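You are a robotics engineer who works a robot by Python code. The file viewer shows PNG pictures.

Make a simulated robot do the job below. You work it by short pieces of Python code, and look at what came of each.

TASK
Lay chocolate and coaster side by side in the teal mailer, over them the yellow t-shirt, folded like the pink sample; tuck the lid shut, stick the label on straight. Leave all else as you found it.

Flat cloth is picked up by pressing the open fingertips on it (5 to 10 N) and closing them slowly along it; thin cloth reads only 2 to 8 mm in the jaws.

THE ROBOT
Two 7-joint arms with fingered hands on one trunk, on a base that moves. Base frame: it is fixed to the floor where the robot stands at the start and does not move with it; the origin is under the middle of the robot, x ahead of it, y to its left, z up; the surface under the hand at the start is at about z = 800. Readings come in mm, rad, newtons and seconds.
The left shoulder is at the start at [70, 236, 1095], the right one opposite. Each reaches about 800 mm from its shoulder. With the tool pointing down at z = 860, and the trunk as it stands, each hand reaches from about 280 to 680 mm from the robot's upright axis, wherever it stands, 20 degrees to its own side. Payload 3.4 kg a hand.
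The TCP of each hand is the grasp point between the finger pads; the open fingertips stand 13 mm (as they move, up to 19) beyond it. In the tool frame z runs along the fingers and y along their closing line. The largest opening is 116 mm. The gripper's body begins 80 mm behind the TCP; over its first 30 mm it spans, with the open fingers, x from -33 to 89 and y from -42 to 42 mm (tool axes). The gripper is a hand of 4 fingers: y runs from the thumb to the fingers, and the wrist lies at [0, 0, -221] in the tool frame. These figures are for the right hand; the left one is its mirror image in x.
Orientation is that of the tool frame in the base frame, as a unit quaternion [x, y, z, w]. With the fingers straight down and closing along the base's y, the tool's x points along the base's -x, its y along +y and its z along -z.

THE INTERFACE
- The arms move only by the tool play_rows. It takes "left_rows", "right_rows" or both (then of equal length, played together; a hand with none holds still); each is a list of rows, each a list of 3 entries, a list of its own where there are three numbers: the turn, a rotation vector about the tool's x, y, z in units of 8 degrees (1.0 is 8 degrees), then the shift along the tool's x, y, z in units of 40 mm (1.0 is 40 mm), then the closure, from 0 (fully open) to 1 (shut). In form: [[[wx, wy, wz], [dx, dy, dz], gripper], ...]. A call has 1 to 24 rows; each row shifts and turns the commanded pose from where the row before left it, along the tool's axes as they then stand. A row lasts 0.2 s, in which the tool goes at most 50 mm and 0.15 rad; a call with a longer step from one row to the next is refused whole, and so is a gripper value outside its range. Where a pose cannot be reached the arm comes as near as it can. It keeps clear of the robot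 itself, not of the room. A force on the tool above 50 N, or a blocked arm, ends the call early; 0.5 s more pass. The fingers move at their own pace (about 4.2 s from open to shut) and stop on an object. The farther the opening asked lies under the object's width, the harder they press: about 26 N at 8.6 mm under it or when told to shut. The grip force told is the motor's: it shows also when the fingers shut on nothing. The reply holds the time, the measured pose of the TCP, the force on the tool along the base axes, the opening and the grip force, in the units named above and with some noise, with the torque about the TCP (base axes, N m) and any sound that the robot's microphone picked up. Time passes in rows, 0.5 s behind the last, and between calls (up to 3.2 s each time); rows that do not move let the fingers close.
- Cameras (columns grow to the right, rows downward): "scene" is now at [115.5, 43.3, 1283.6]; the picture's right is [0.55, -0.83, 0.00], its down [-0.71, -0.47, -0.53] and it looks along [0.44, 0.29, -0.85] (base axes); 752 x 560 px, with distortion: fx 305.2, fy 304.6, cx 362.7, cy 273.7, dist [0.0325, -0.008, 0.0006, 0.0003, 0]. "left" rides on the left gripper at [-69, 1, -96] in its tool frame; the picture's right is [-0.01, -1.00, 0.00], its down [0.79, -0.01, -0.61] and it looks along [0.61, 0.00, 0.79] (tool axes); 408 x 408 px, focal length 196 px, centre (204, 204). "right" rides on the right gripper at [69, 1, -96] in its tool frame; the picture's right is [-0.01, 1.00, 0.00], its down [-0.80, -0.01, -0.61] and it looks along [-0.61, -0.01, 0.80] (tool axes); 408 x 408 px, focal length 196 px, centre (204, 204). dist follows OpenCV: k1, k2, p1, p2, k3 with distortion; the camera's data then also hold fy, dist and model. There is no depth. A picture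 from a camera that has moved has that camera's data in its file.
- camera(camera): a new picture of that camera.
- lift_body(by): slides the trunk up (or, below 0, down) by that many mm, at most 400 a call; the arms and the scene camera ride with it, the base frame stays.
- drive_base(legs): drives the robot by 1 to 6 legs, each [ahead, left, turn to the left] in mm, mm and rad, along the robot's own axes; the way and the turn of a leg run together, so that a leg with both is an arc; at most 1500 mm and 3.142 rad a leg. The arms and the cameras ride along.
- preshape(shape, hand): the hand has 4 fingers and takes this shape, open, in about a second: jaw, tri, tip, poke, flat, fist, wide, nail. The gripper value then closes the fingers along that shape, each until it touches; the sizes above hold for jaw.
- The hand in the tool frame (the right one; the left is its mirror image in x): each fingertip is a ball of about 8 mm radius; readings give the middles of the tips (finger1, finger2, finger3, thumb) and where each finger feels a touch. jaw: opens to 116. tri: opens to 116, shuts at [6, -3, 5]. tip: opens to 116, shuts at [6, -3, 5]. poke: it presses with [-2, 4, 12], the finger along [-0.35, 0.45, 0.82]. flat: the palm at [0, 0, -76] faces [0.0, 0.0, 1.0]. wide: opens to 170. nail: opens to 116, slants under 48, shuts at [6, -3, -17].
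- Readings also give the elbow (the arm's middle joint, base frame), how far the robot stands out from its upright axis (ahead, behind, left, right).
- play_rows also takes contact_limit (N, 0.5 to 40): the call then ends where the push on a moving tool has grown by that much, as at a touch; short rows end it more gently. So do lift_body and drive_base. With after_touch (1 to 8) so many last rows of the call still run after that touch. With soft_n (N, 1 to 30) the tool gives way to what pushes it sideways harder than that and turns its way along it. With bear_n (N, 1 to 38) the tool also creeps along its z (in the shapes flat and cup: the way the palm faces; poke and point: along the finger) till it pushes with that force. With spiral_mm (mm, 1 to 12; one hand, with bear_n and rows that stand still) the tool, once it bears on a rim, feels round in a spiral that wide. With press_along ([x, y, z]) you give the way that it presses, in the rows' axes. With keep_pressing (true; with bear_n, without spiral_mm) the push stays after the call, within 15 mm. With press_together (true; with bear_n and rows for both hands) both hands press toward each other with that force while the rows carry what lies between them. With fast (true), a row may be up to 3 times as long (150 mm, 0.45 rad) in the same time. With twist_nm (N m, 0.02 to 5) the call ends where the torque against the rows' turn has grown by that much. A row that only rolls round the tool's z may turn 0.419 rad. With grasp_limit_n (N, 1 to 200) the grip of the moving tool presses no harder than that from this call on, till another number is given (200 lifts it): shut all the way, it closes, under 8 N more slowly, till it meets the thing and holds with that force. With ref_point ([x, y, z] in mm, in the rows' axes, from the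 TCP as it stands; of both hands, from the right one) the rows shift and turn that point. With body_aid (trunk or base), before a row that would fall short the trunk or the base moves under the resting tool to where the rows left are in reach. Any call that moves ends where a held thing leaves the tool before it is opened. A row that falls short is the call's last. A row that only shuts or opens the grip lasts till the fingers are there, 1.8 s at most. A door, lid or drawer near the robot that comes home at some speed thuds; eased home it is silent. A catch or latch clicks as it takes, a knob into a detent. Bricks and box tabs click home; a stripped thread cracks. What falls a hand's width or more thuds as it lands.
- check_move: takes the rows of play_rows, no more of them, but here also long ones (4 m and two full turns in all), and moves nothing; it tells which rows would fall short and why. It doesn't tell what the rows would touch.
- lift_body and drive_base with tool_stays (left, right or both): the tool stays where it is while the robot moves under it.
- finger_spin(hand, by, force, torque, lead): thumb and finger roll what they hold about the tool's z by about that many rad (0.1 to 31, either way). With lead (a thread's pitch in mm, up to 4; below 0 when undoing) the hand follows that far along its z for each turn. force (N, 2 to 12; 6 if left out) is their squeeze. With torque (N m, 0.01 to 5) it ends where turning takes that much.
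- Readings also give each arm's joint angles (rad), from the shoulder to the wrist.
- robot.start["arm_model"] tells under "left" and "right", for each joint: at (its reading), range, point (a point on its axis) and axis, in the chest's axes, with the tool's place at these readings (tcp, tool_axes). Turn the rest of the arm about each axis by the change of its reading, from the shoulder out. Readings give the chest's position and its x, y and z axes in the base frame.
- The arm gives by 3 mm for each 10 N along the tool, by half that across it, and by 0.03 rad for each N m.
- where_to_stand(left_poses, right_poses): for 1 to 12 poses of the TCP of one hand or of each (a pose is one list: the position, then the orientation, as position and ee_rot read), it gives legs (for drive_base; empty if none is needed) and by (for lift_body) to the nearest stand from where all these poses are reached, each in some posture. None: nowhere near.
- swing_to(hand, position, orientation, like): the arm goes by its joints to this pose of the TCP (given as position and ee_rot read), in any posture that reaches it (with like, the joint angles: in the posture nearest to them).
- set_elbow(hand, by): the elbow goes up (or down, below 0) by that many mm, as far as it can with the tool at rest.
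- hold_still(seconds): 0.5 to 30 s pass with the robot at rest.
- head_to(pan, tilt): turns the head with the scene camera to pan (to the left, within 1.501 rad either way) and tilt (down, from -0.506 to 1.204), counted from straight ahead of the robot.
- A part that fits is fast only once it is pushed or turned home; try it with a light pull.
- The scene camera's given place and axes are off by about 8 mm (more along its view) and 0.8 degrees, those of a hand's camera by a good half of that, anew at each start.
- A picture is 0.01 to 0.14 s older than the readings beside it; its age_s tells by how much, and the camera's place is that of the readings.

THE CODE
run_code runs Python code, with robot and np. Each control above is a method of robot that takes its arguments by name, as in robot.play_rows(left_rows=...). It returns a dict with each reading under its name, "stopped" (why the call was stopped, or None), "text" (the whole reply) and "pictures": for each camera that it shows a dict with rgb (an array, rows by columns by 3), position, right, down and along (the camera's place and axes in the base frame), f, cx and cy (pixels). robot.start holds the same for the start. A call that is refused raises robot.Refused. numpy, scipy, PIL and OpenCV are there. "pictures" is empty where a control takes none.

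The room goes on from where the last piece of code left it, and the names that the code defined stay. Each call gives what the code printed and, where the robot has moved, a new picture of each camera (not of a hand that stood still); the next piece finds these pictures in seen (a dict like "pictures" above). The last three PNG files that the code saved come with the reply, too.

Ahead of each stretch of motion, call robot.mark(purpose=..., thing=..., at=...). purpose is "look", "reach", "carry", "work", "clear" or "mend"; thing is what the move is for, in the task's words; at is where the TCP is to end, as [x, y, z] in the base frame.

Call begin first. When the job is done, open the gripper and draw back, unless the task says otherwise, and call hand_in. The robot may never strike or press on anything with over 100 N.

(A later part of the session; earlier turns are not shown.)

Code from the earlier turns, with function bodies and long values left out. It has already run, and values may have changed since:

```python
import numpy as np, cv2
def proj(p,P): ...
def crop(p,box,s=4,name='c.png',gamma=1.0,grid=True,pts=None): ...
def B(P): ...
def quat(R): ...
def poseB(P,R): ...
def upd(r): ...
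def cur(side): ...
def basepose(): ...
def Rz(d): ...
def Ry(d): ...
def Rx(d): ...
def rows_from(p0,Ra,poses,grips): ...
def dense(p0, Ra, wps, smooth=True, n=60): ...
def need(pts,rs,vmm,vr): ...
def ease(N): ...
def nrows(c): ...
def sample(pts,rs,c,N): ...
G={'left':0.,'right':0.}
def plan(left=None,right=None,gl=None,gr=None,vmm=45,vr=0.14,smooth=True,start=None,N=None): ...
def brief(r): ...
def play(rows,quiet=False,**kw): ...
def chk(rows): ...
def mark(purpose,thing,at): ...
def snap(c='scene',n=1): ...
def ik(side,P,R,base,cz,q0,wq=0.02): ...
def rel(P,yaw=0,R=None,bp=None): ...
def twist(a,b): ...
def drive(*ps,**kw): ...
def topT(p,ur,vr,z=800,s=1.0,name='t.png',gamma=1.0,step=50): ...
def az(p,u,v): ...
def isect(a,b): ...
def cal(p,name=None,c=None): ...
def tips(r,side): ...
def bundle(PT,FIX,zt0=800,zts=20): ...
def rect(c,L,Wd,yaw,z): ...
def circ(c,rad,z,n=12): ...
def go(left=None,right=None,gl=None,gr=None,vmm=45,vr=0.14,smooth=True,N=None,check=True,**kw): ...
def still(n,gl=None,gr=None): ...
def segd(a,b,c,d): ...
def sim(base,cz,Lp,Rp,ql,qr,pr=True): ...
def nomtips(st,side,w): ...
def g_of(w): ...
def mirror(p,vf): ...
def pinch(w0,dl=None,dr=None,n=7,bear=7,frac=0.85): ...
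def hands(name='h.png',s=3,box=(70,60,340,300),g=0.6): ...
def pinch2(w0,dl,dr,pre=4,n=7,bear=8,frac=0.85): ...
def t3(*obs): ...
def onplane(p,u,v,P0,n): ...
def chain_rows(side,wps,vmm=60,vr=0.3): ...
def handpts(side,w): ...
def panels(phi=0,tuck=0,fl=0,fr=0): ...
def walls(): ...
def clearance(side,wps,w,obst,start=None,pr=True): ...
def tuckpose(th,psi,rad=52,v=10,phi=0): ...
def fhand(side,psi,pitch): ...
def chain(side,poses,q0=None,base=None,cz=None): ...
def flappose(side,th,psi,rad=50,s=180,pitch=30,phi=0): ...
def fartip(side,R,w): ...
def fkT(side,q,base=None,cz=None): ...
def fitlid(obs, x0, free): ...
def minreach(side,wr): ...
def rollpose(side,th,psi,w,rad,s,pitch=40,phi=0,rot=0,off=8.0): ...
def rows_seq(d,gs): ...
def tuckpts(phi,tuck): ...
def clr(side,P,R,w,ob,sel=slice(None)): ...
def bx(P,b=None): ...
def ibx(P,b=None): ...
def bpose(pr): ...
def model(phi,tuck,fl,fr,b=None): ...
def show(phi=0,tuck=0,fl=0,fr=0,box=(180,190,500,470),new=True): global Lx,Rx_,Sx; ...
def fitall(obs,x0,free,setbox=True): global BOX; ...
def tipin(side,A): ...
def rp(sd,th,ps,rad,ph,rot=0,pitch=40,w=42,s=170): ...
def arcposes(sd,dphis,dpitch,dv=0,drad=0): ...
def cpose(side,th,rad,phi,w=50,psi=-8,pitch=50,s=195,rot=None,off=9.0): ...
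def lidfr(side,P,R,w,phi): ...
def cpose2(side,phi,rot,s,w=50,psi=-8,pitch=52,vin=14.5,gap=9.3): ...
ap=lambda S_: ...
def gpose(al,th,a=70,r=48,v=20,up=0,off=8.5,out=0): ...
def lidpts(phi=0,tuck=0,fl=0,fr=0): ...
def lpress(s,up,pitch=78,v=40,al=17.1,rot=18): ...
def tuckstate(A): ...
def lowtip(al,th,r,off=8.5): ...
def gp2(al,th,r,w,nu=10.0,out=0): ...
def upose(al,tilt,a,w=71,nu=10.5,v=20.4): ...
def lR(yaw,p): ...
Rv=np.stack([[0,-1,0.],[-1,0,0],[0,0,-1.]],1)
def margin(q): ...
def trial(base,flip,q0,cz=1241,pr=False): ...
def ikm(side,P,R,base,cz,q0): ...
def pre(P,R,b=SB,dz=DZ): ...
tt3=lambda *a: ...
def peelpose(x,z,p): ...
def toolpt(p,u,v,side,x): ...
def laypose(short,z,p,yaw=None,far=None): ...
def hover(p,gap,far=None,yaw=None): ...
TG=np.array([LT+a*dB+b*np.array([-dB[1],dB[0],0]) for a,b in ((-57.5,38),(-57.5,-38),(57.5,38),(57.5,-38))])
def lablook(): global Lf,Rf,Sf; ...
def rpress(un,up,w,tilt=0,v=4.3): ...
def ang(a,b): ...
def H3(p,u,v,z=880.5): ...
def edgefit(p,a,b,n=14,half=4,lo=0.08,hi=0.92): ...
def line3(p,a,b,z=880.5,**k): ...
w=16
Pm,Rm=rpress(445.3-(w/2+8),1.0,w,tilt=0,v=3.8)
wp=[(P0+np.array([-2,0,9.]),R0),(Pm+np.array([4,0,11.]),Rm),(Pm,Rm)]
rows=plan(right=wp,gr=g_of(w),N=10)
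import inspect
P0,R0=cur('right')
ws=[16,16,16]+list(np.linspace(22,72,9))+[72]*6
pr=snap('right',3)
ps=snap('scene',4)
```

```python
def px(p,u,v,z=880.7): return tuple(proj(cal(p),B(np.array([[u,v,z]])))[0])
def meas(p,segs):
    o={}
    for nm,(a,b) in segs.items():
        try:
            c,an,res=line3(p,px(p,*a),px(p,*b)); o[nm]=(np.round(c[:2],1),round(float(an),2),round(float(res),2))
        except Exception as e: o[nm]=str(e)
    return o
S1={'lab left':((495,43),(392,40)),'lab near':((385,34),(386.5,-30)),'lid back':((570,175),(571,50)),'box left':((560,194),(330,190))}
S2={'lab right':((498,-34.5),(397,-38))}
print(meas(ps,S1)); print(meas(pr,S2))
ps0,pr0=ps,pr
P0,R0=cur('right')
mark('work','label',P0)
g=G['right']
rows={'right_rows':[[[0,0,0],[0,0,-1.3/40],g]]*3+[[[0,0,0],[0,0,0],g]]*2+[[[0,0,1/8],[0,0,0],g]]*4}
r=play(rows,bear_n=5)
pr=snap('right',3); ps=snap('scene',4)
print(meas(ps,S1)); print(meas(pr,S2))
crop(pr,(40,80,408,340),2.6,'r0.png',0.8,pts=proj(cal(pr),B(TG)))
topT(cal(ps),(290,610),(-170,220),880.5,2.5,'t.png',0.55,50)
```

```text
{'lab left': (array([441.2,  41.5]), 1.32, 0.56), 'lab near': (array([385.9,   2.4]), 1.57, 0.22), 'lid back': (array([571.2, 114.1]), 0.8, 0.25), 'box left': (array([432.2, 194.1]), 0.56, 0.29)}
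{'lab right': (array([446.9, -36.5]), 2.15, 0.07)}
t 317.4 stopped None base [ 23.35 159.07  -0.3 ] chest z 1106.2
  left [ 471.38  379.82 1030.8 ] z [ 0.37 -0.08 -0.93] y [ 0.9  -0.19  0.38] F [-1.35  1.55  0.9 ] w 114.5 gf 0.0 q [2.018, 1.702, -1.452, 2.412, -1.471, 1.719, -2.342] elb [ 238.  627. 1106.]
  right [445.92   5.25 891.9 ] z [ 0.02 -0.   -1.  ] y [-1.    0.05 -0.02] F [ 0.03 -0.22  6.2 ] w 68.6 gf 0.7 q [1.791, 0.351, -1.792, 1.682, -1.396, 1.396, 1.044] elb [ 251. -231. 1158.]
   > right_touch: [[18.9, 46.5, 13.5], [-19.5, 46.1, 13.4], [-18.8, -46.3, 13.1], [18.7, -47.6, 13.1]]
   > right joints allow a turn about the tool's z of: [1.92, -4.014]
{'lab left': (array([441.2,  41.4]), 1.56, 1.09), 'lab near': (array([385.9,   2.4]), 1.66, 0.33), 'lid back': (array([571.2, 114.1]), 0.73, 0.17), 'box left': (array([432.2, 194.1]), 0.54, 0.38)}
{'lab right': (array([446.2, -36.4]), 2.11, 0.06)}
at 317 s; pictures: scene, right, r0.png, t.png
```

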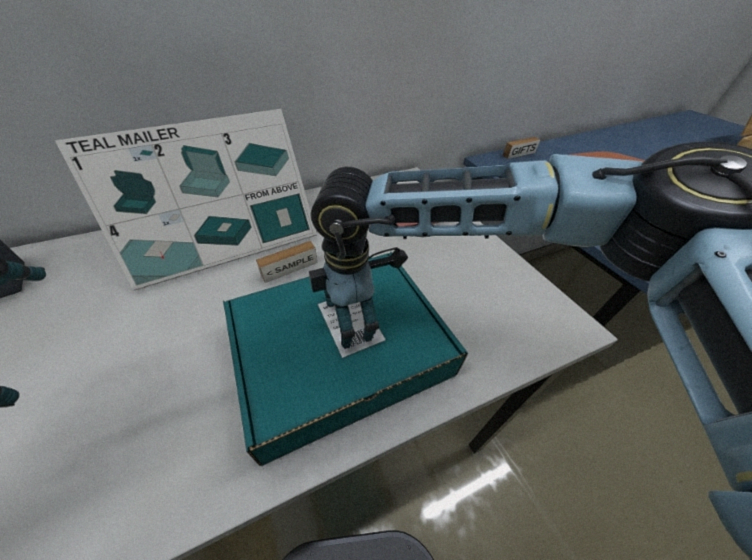

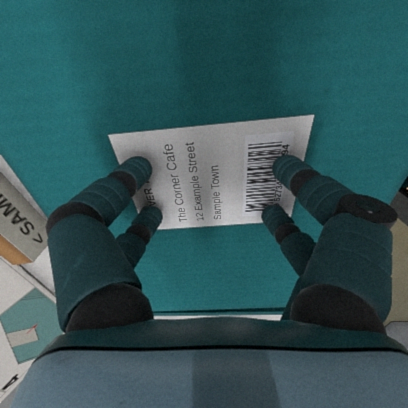

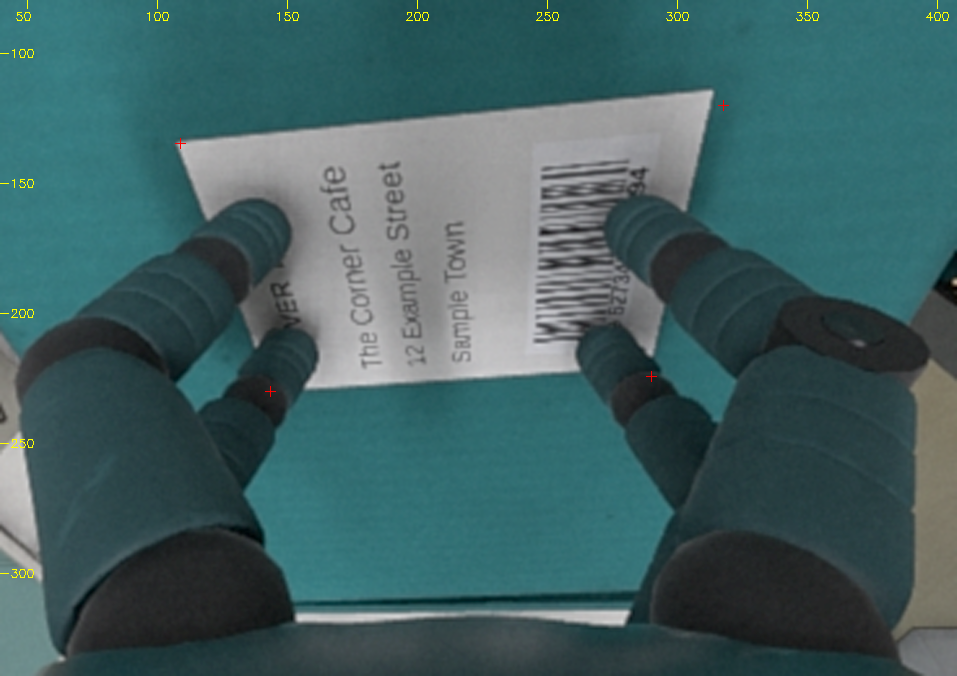

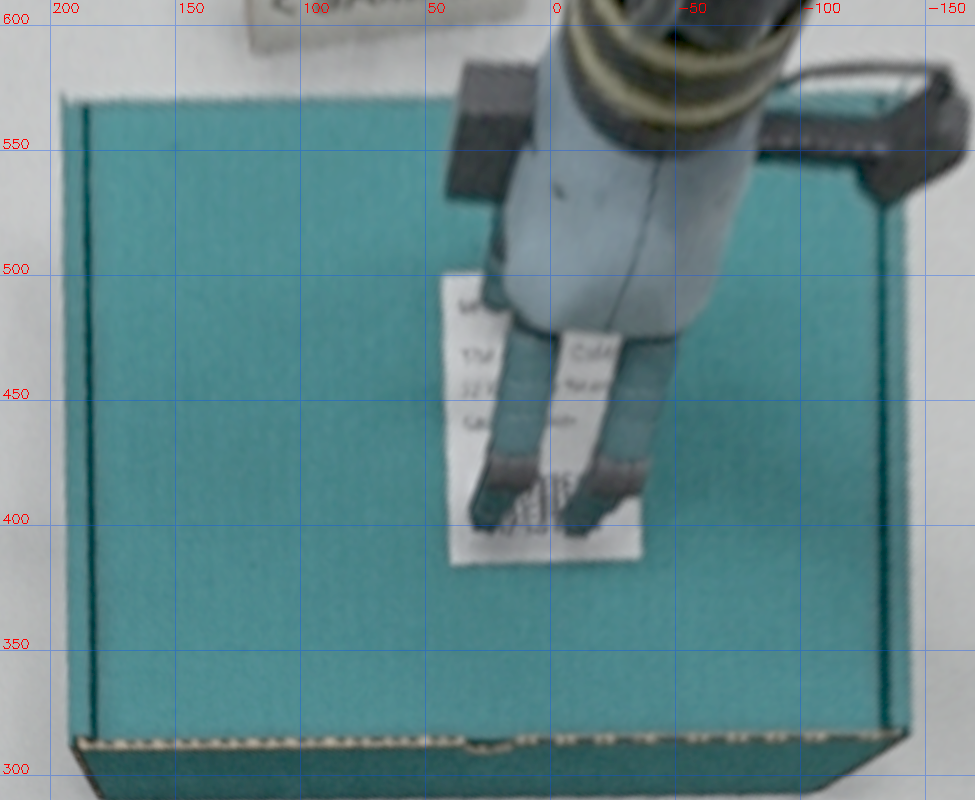

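```python
P0,R0=cur('right')
wp=[(P0+np.array([0,0,25.]),R0),(np.array([440,-40,985.]),Rz(-6)@Rv),(np.array([420,-230,1030.]),Rz(-16)@Rv)]
rows=plan(right=wp,gr=0.0,vmm=36)
n=len(rows['right_rows'])
for i,row in enumerate(rows['right_rows']):
    row[2]=float(G['right']) if i<2 else 0.0
c=chk(rows); chain('right',wp)
print(n,[np.round(np.array(x[1])*40,1).tolist() for x in rows['right_rows'][:4]])
if 'every row is in reach' in c['text']:
    mark('clear','label',wp[-1][0])
    r=play(rows); G['right']=0.0
    ps=snap('scene',5); pr=snap('right',3)
    topT(cal(ps),(260,610),(-170,220),880.5,2.5,'t.png',0.55,50)
    crop(ps,(200,230,490,480),3.5,'s.png',0.7)
```

```text
11 rows: every row is in reach
right fingertips at the last pose, as now bent (base frame): [[432.0, -96.0, 1023.0], [429.0, -58.0, 1023.0], [514.0, -53.0, 1023.0], [518.0, -90.0, 1023.0]]
right [446.   5. 917.] [ 1.82  0.34 -1.76  1.64 -1.35  1.44  1.02] 0.0 0.0 elb [ 246. -226. 1167.]
right [440. -40. 985.] [ 1.92  0.45 -1.7   1.63 -1.25  1.59  0.96] 0.0 0.0 elb [ 221. -251. 1192.]
right [ 420. -230. 1030.] [ 2.01  0.85 -1.72  1.56 -1.29  1.76  0.69] 0.0 0.0 elb [ 137. -322. 1187.]
11 [[-0.0, -0.2, -11.4], [6.5, 0.1, -23.0], [17.9, 0.8, -27.2], [20.8, 0.7, -24.7]]
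t 320.2 stopped None base [ 23.25 159.11  -0.3 ] chest z 1106.9
  left [ 471.33  379.09 1030.8 ] z [ 0.37 -0.08 -0.93] y [ 0.91 -0.19  0.38] F [-0.87  1.7   0.6 ] w 114.5 gf 0.0 q [2.018, 1.705, -1.454, 2.414, -1.473, 1.717, -2.344] elb [ 237.  628. 1106.]
  right [ 419.85 -231.13 1027.3 ] z [-0.  0. -1.] y [-0.96  0.28  0.  ] F [-0.24  0.51 -0.1 ] w 116.0 gf 0.0 q [2.0, 0.881, -1.709, 1.592, -1.29, 1.761, 0.695] elb [ 135. -326. 1185.]
   > right joints allow a turn about the tool's z of: [2.269, -3.665]
at 320 s; pictures: scene, right, t.png, s.png
```

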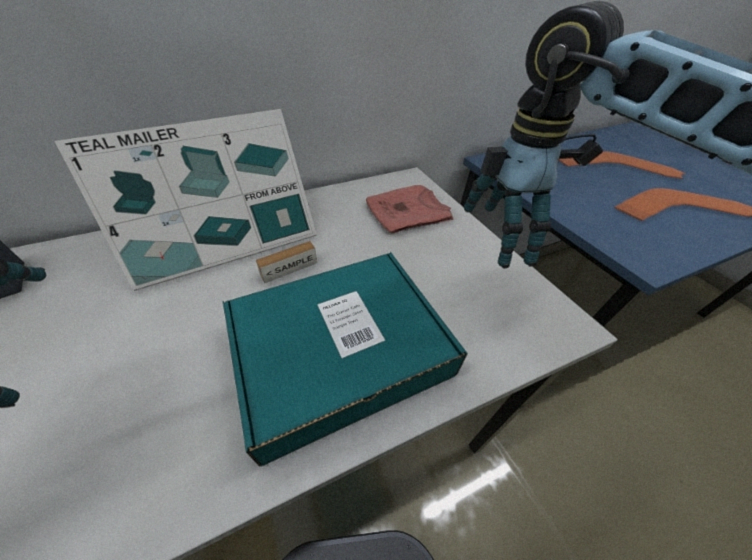

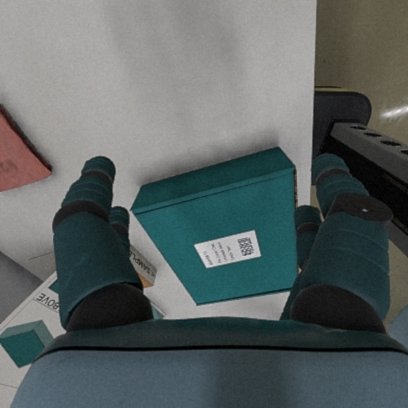

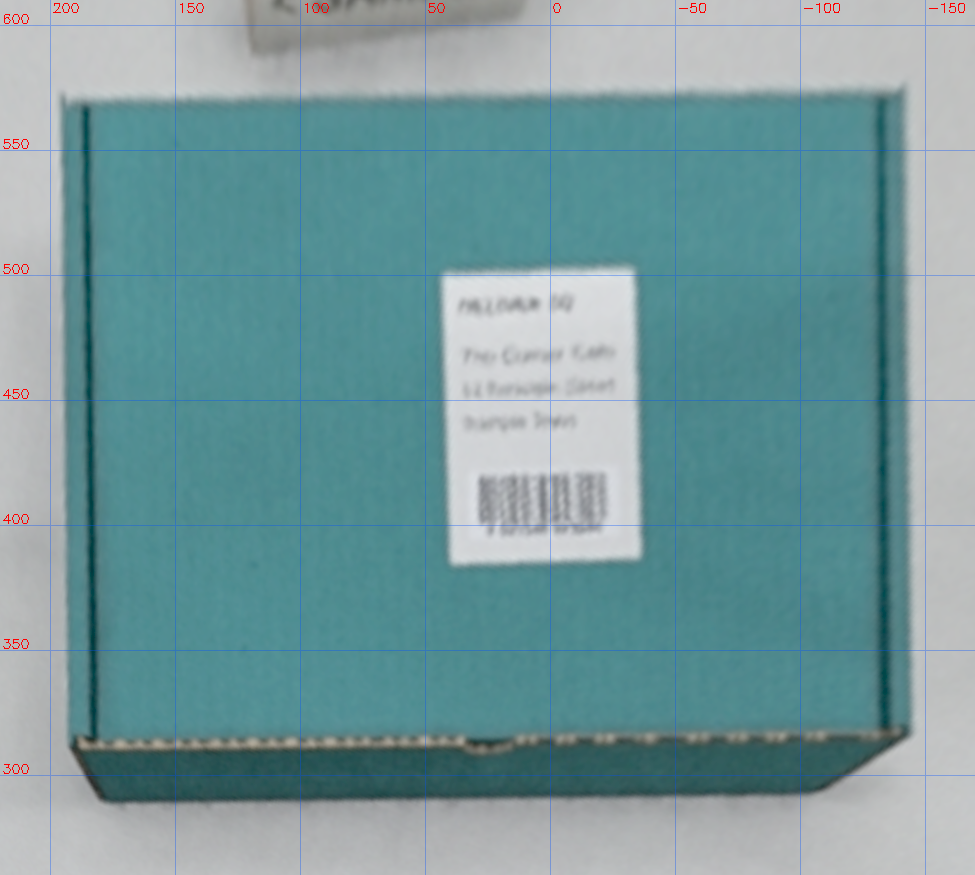

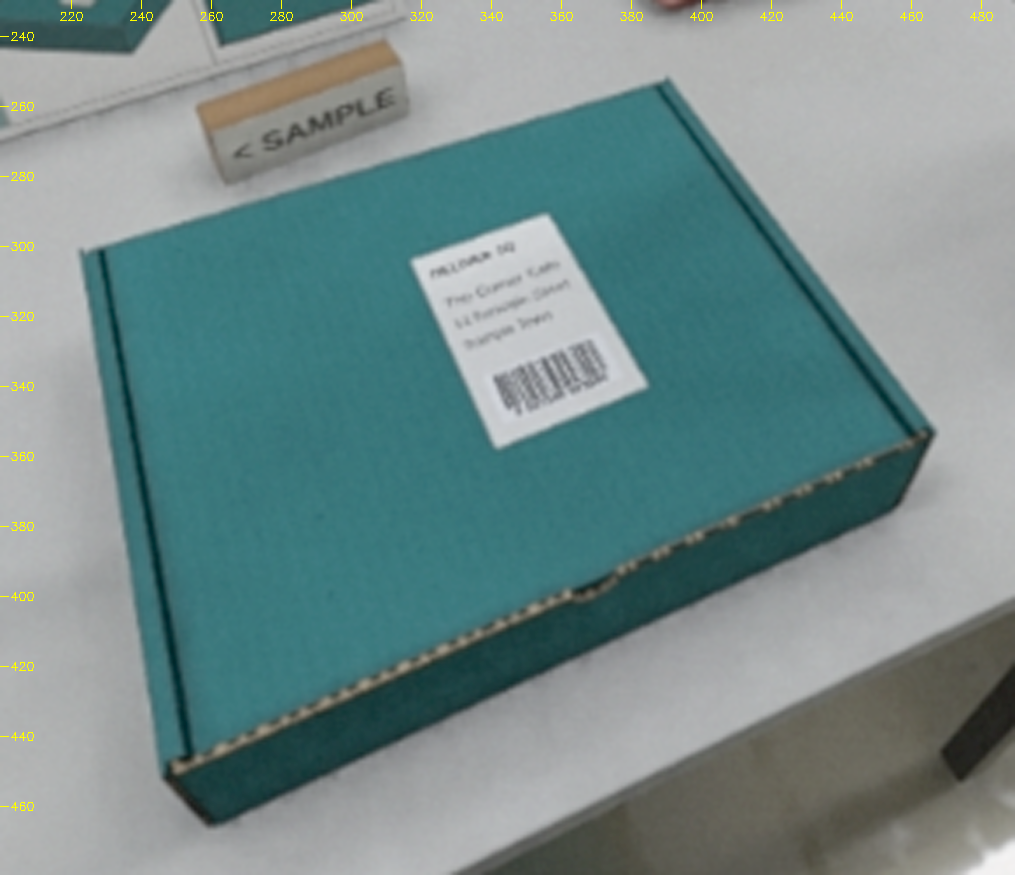

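```python
S={'lab left':((495,43),(392,40)),'lab right':((496,-34),(394,-37)),'lab near':((385,34),(386.5,-30)),'lab far':((501,38),(503,-28)),'lid back':((570,175),(573,-120)),'box left':((560,194),(330,192)),'box right':((560,-142),(330,-145))}
for k,v in meas(ps,S).items(): print(k,v)
p0=robot.start['pictures']['scene']
topT(cal(p0),(240,1050),(-520,780),805,0.8,'a.png',0.7,100)
topT(cal(ps),(240,1050),(-520,780),805,0.8,'b.png',0.7,100)
crop(pr,(110,130,320,320),4.5,'r.png',0.7)
```

```text
lab left (array([441.2,  41.5]), 1.34, 0.64)
lab right (array([442.7, -34.9]), 1.37, 0.2)
lab near (array([385.6,   2.4]), 1.67, 0.17)
lab far (array([501.5,   5.5]), 2.03, 0.26)
lid back (array([572. ,  35.6]), 0.66, 0.36)
box left (array([431.9, 194.3]), 0.57, 0.13)
box right (array([ 433.8, -143.2]), 0.85, 0.22)
Traceback (most recent call last):
  File "code167", line 5, in <module>
    topT(cal(p0),(240,1050),(-520,780),805,0.8,'a.png',0.7,100)
         ~~~^^^^
KeyError: None
at 320 s; pictures: none, as the robot has not moved
```

```python
p0=robot.start['pictures']['scene']
print({k:(v if k!='rgb' else v.shape) for k,v in p0.items()})
try:
    q=dict(p0); q['name']='scene'; q['cam']='scene'; q['c']='scene'
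    print([k for k in ps.keys()])
    for k in ps:
        if k not in p0: q[k]=ps[k]
    topT(cal(q),(240,1050),(-520,780),805,0.8,'a.png',0.7,100)
except Exception as e:
    print('err',repr(e)); topT(p0,(240,1050),(-520,780),805,0.8,'a.png',0.7,100)
topT(cal(ps),(240,1050),(-520,780),805,0.8,'b.png',0.7,100)
crop(pr,(110,130,320,320),4.5,'r.png',0.7)
```

```text
{'position': array([ 115.5,   43.3, 1283.6]), 'right': array([ 0.55, -0.83,  0.  ]), 'down': array([-0.71, -0.47, -0.53]), 'along': array([ 0.44,  0.29, -0.85]), 'f': 305.2, 'cx': 362.7, 'cy': 273.7, 'fy': 304.6, 'dist': array([ 0.03, -0.01,  0.  ,  0.  ,  0.  ]), 'model': 'radial', 'age_s': 0.02, 'rgb': (560, 752, 3)}
['position', 'right', 'down', 'along', 'f', 'cx', 'cy', 'fy', 'dist', 'model', 'age_s', 'rgb', 'state', 'name']
at 320 s; pictures: a.png, b.png, r.png
```

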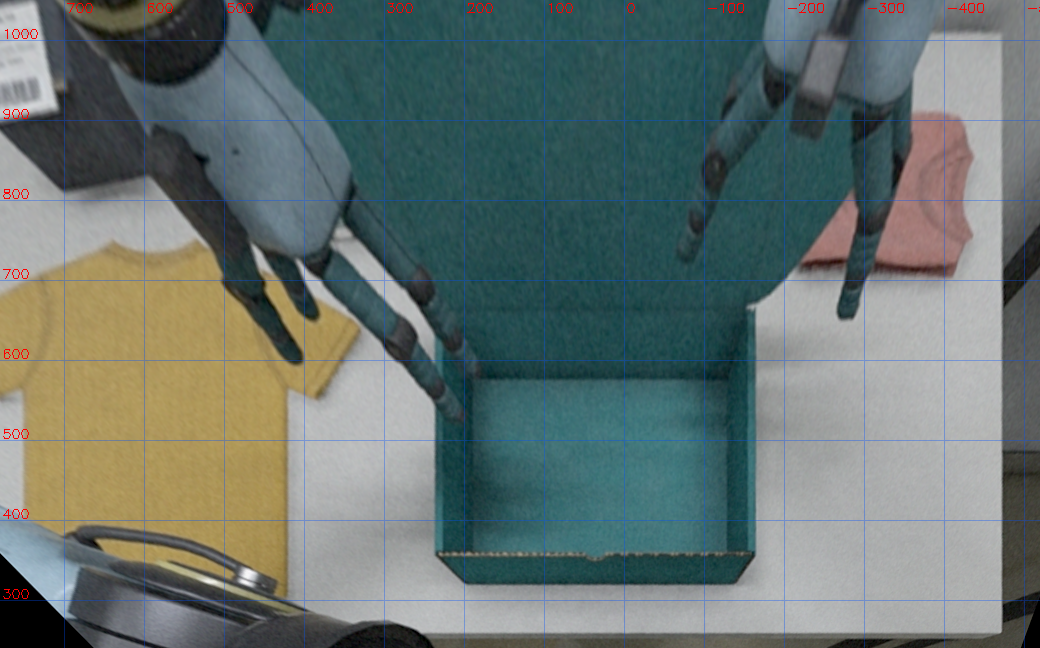

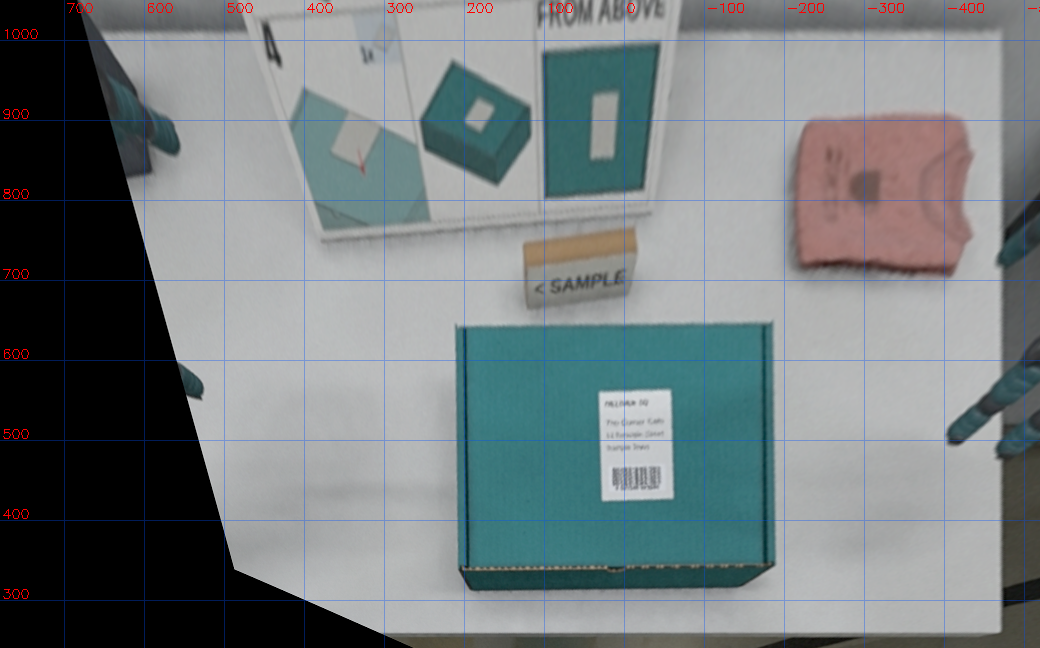

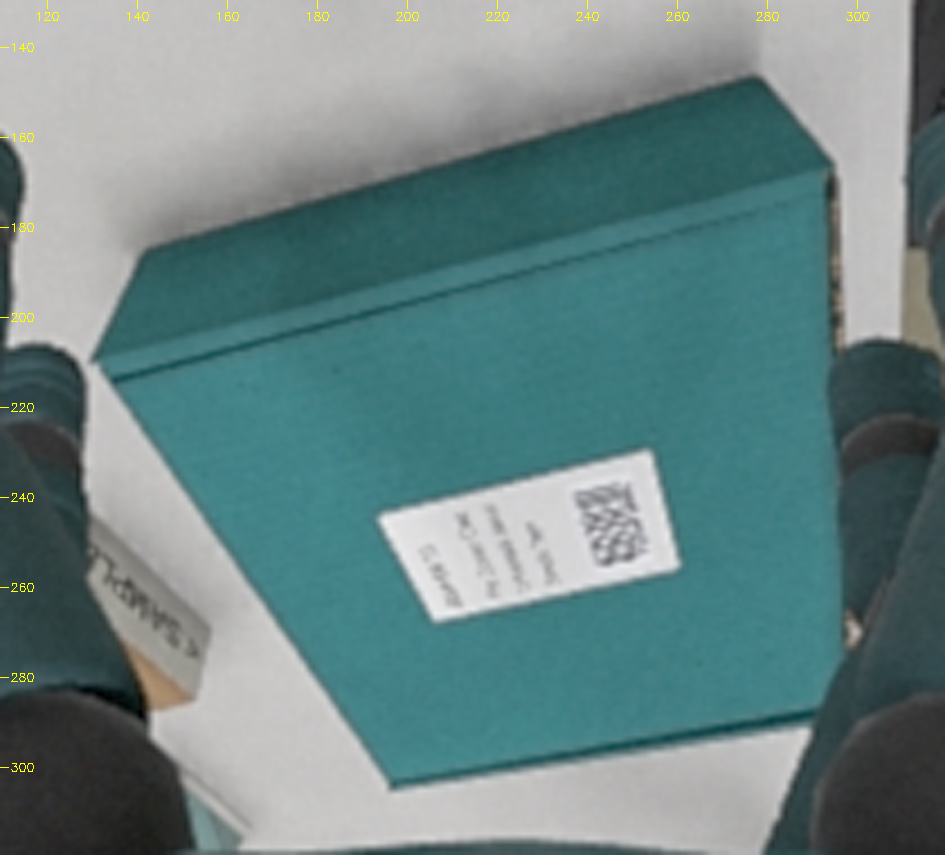

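Request:
hand_in()

```text
Handed in.
```

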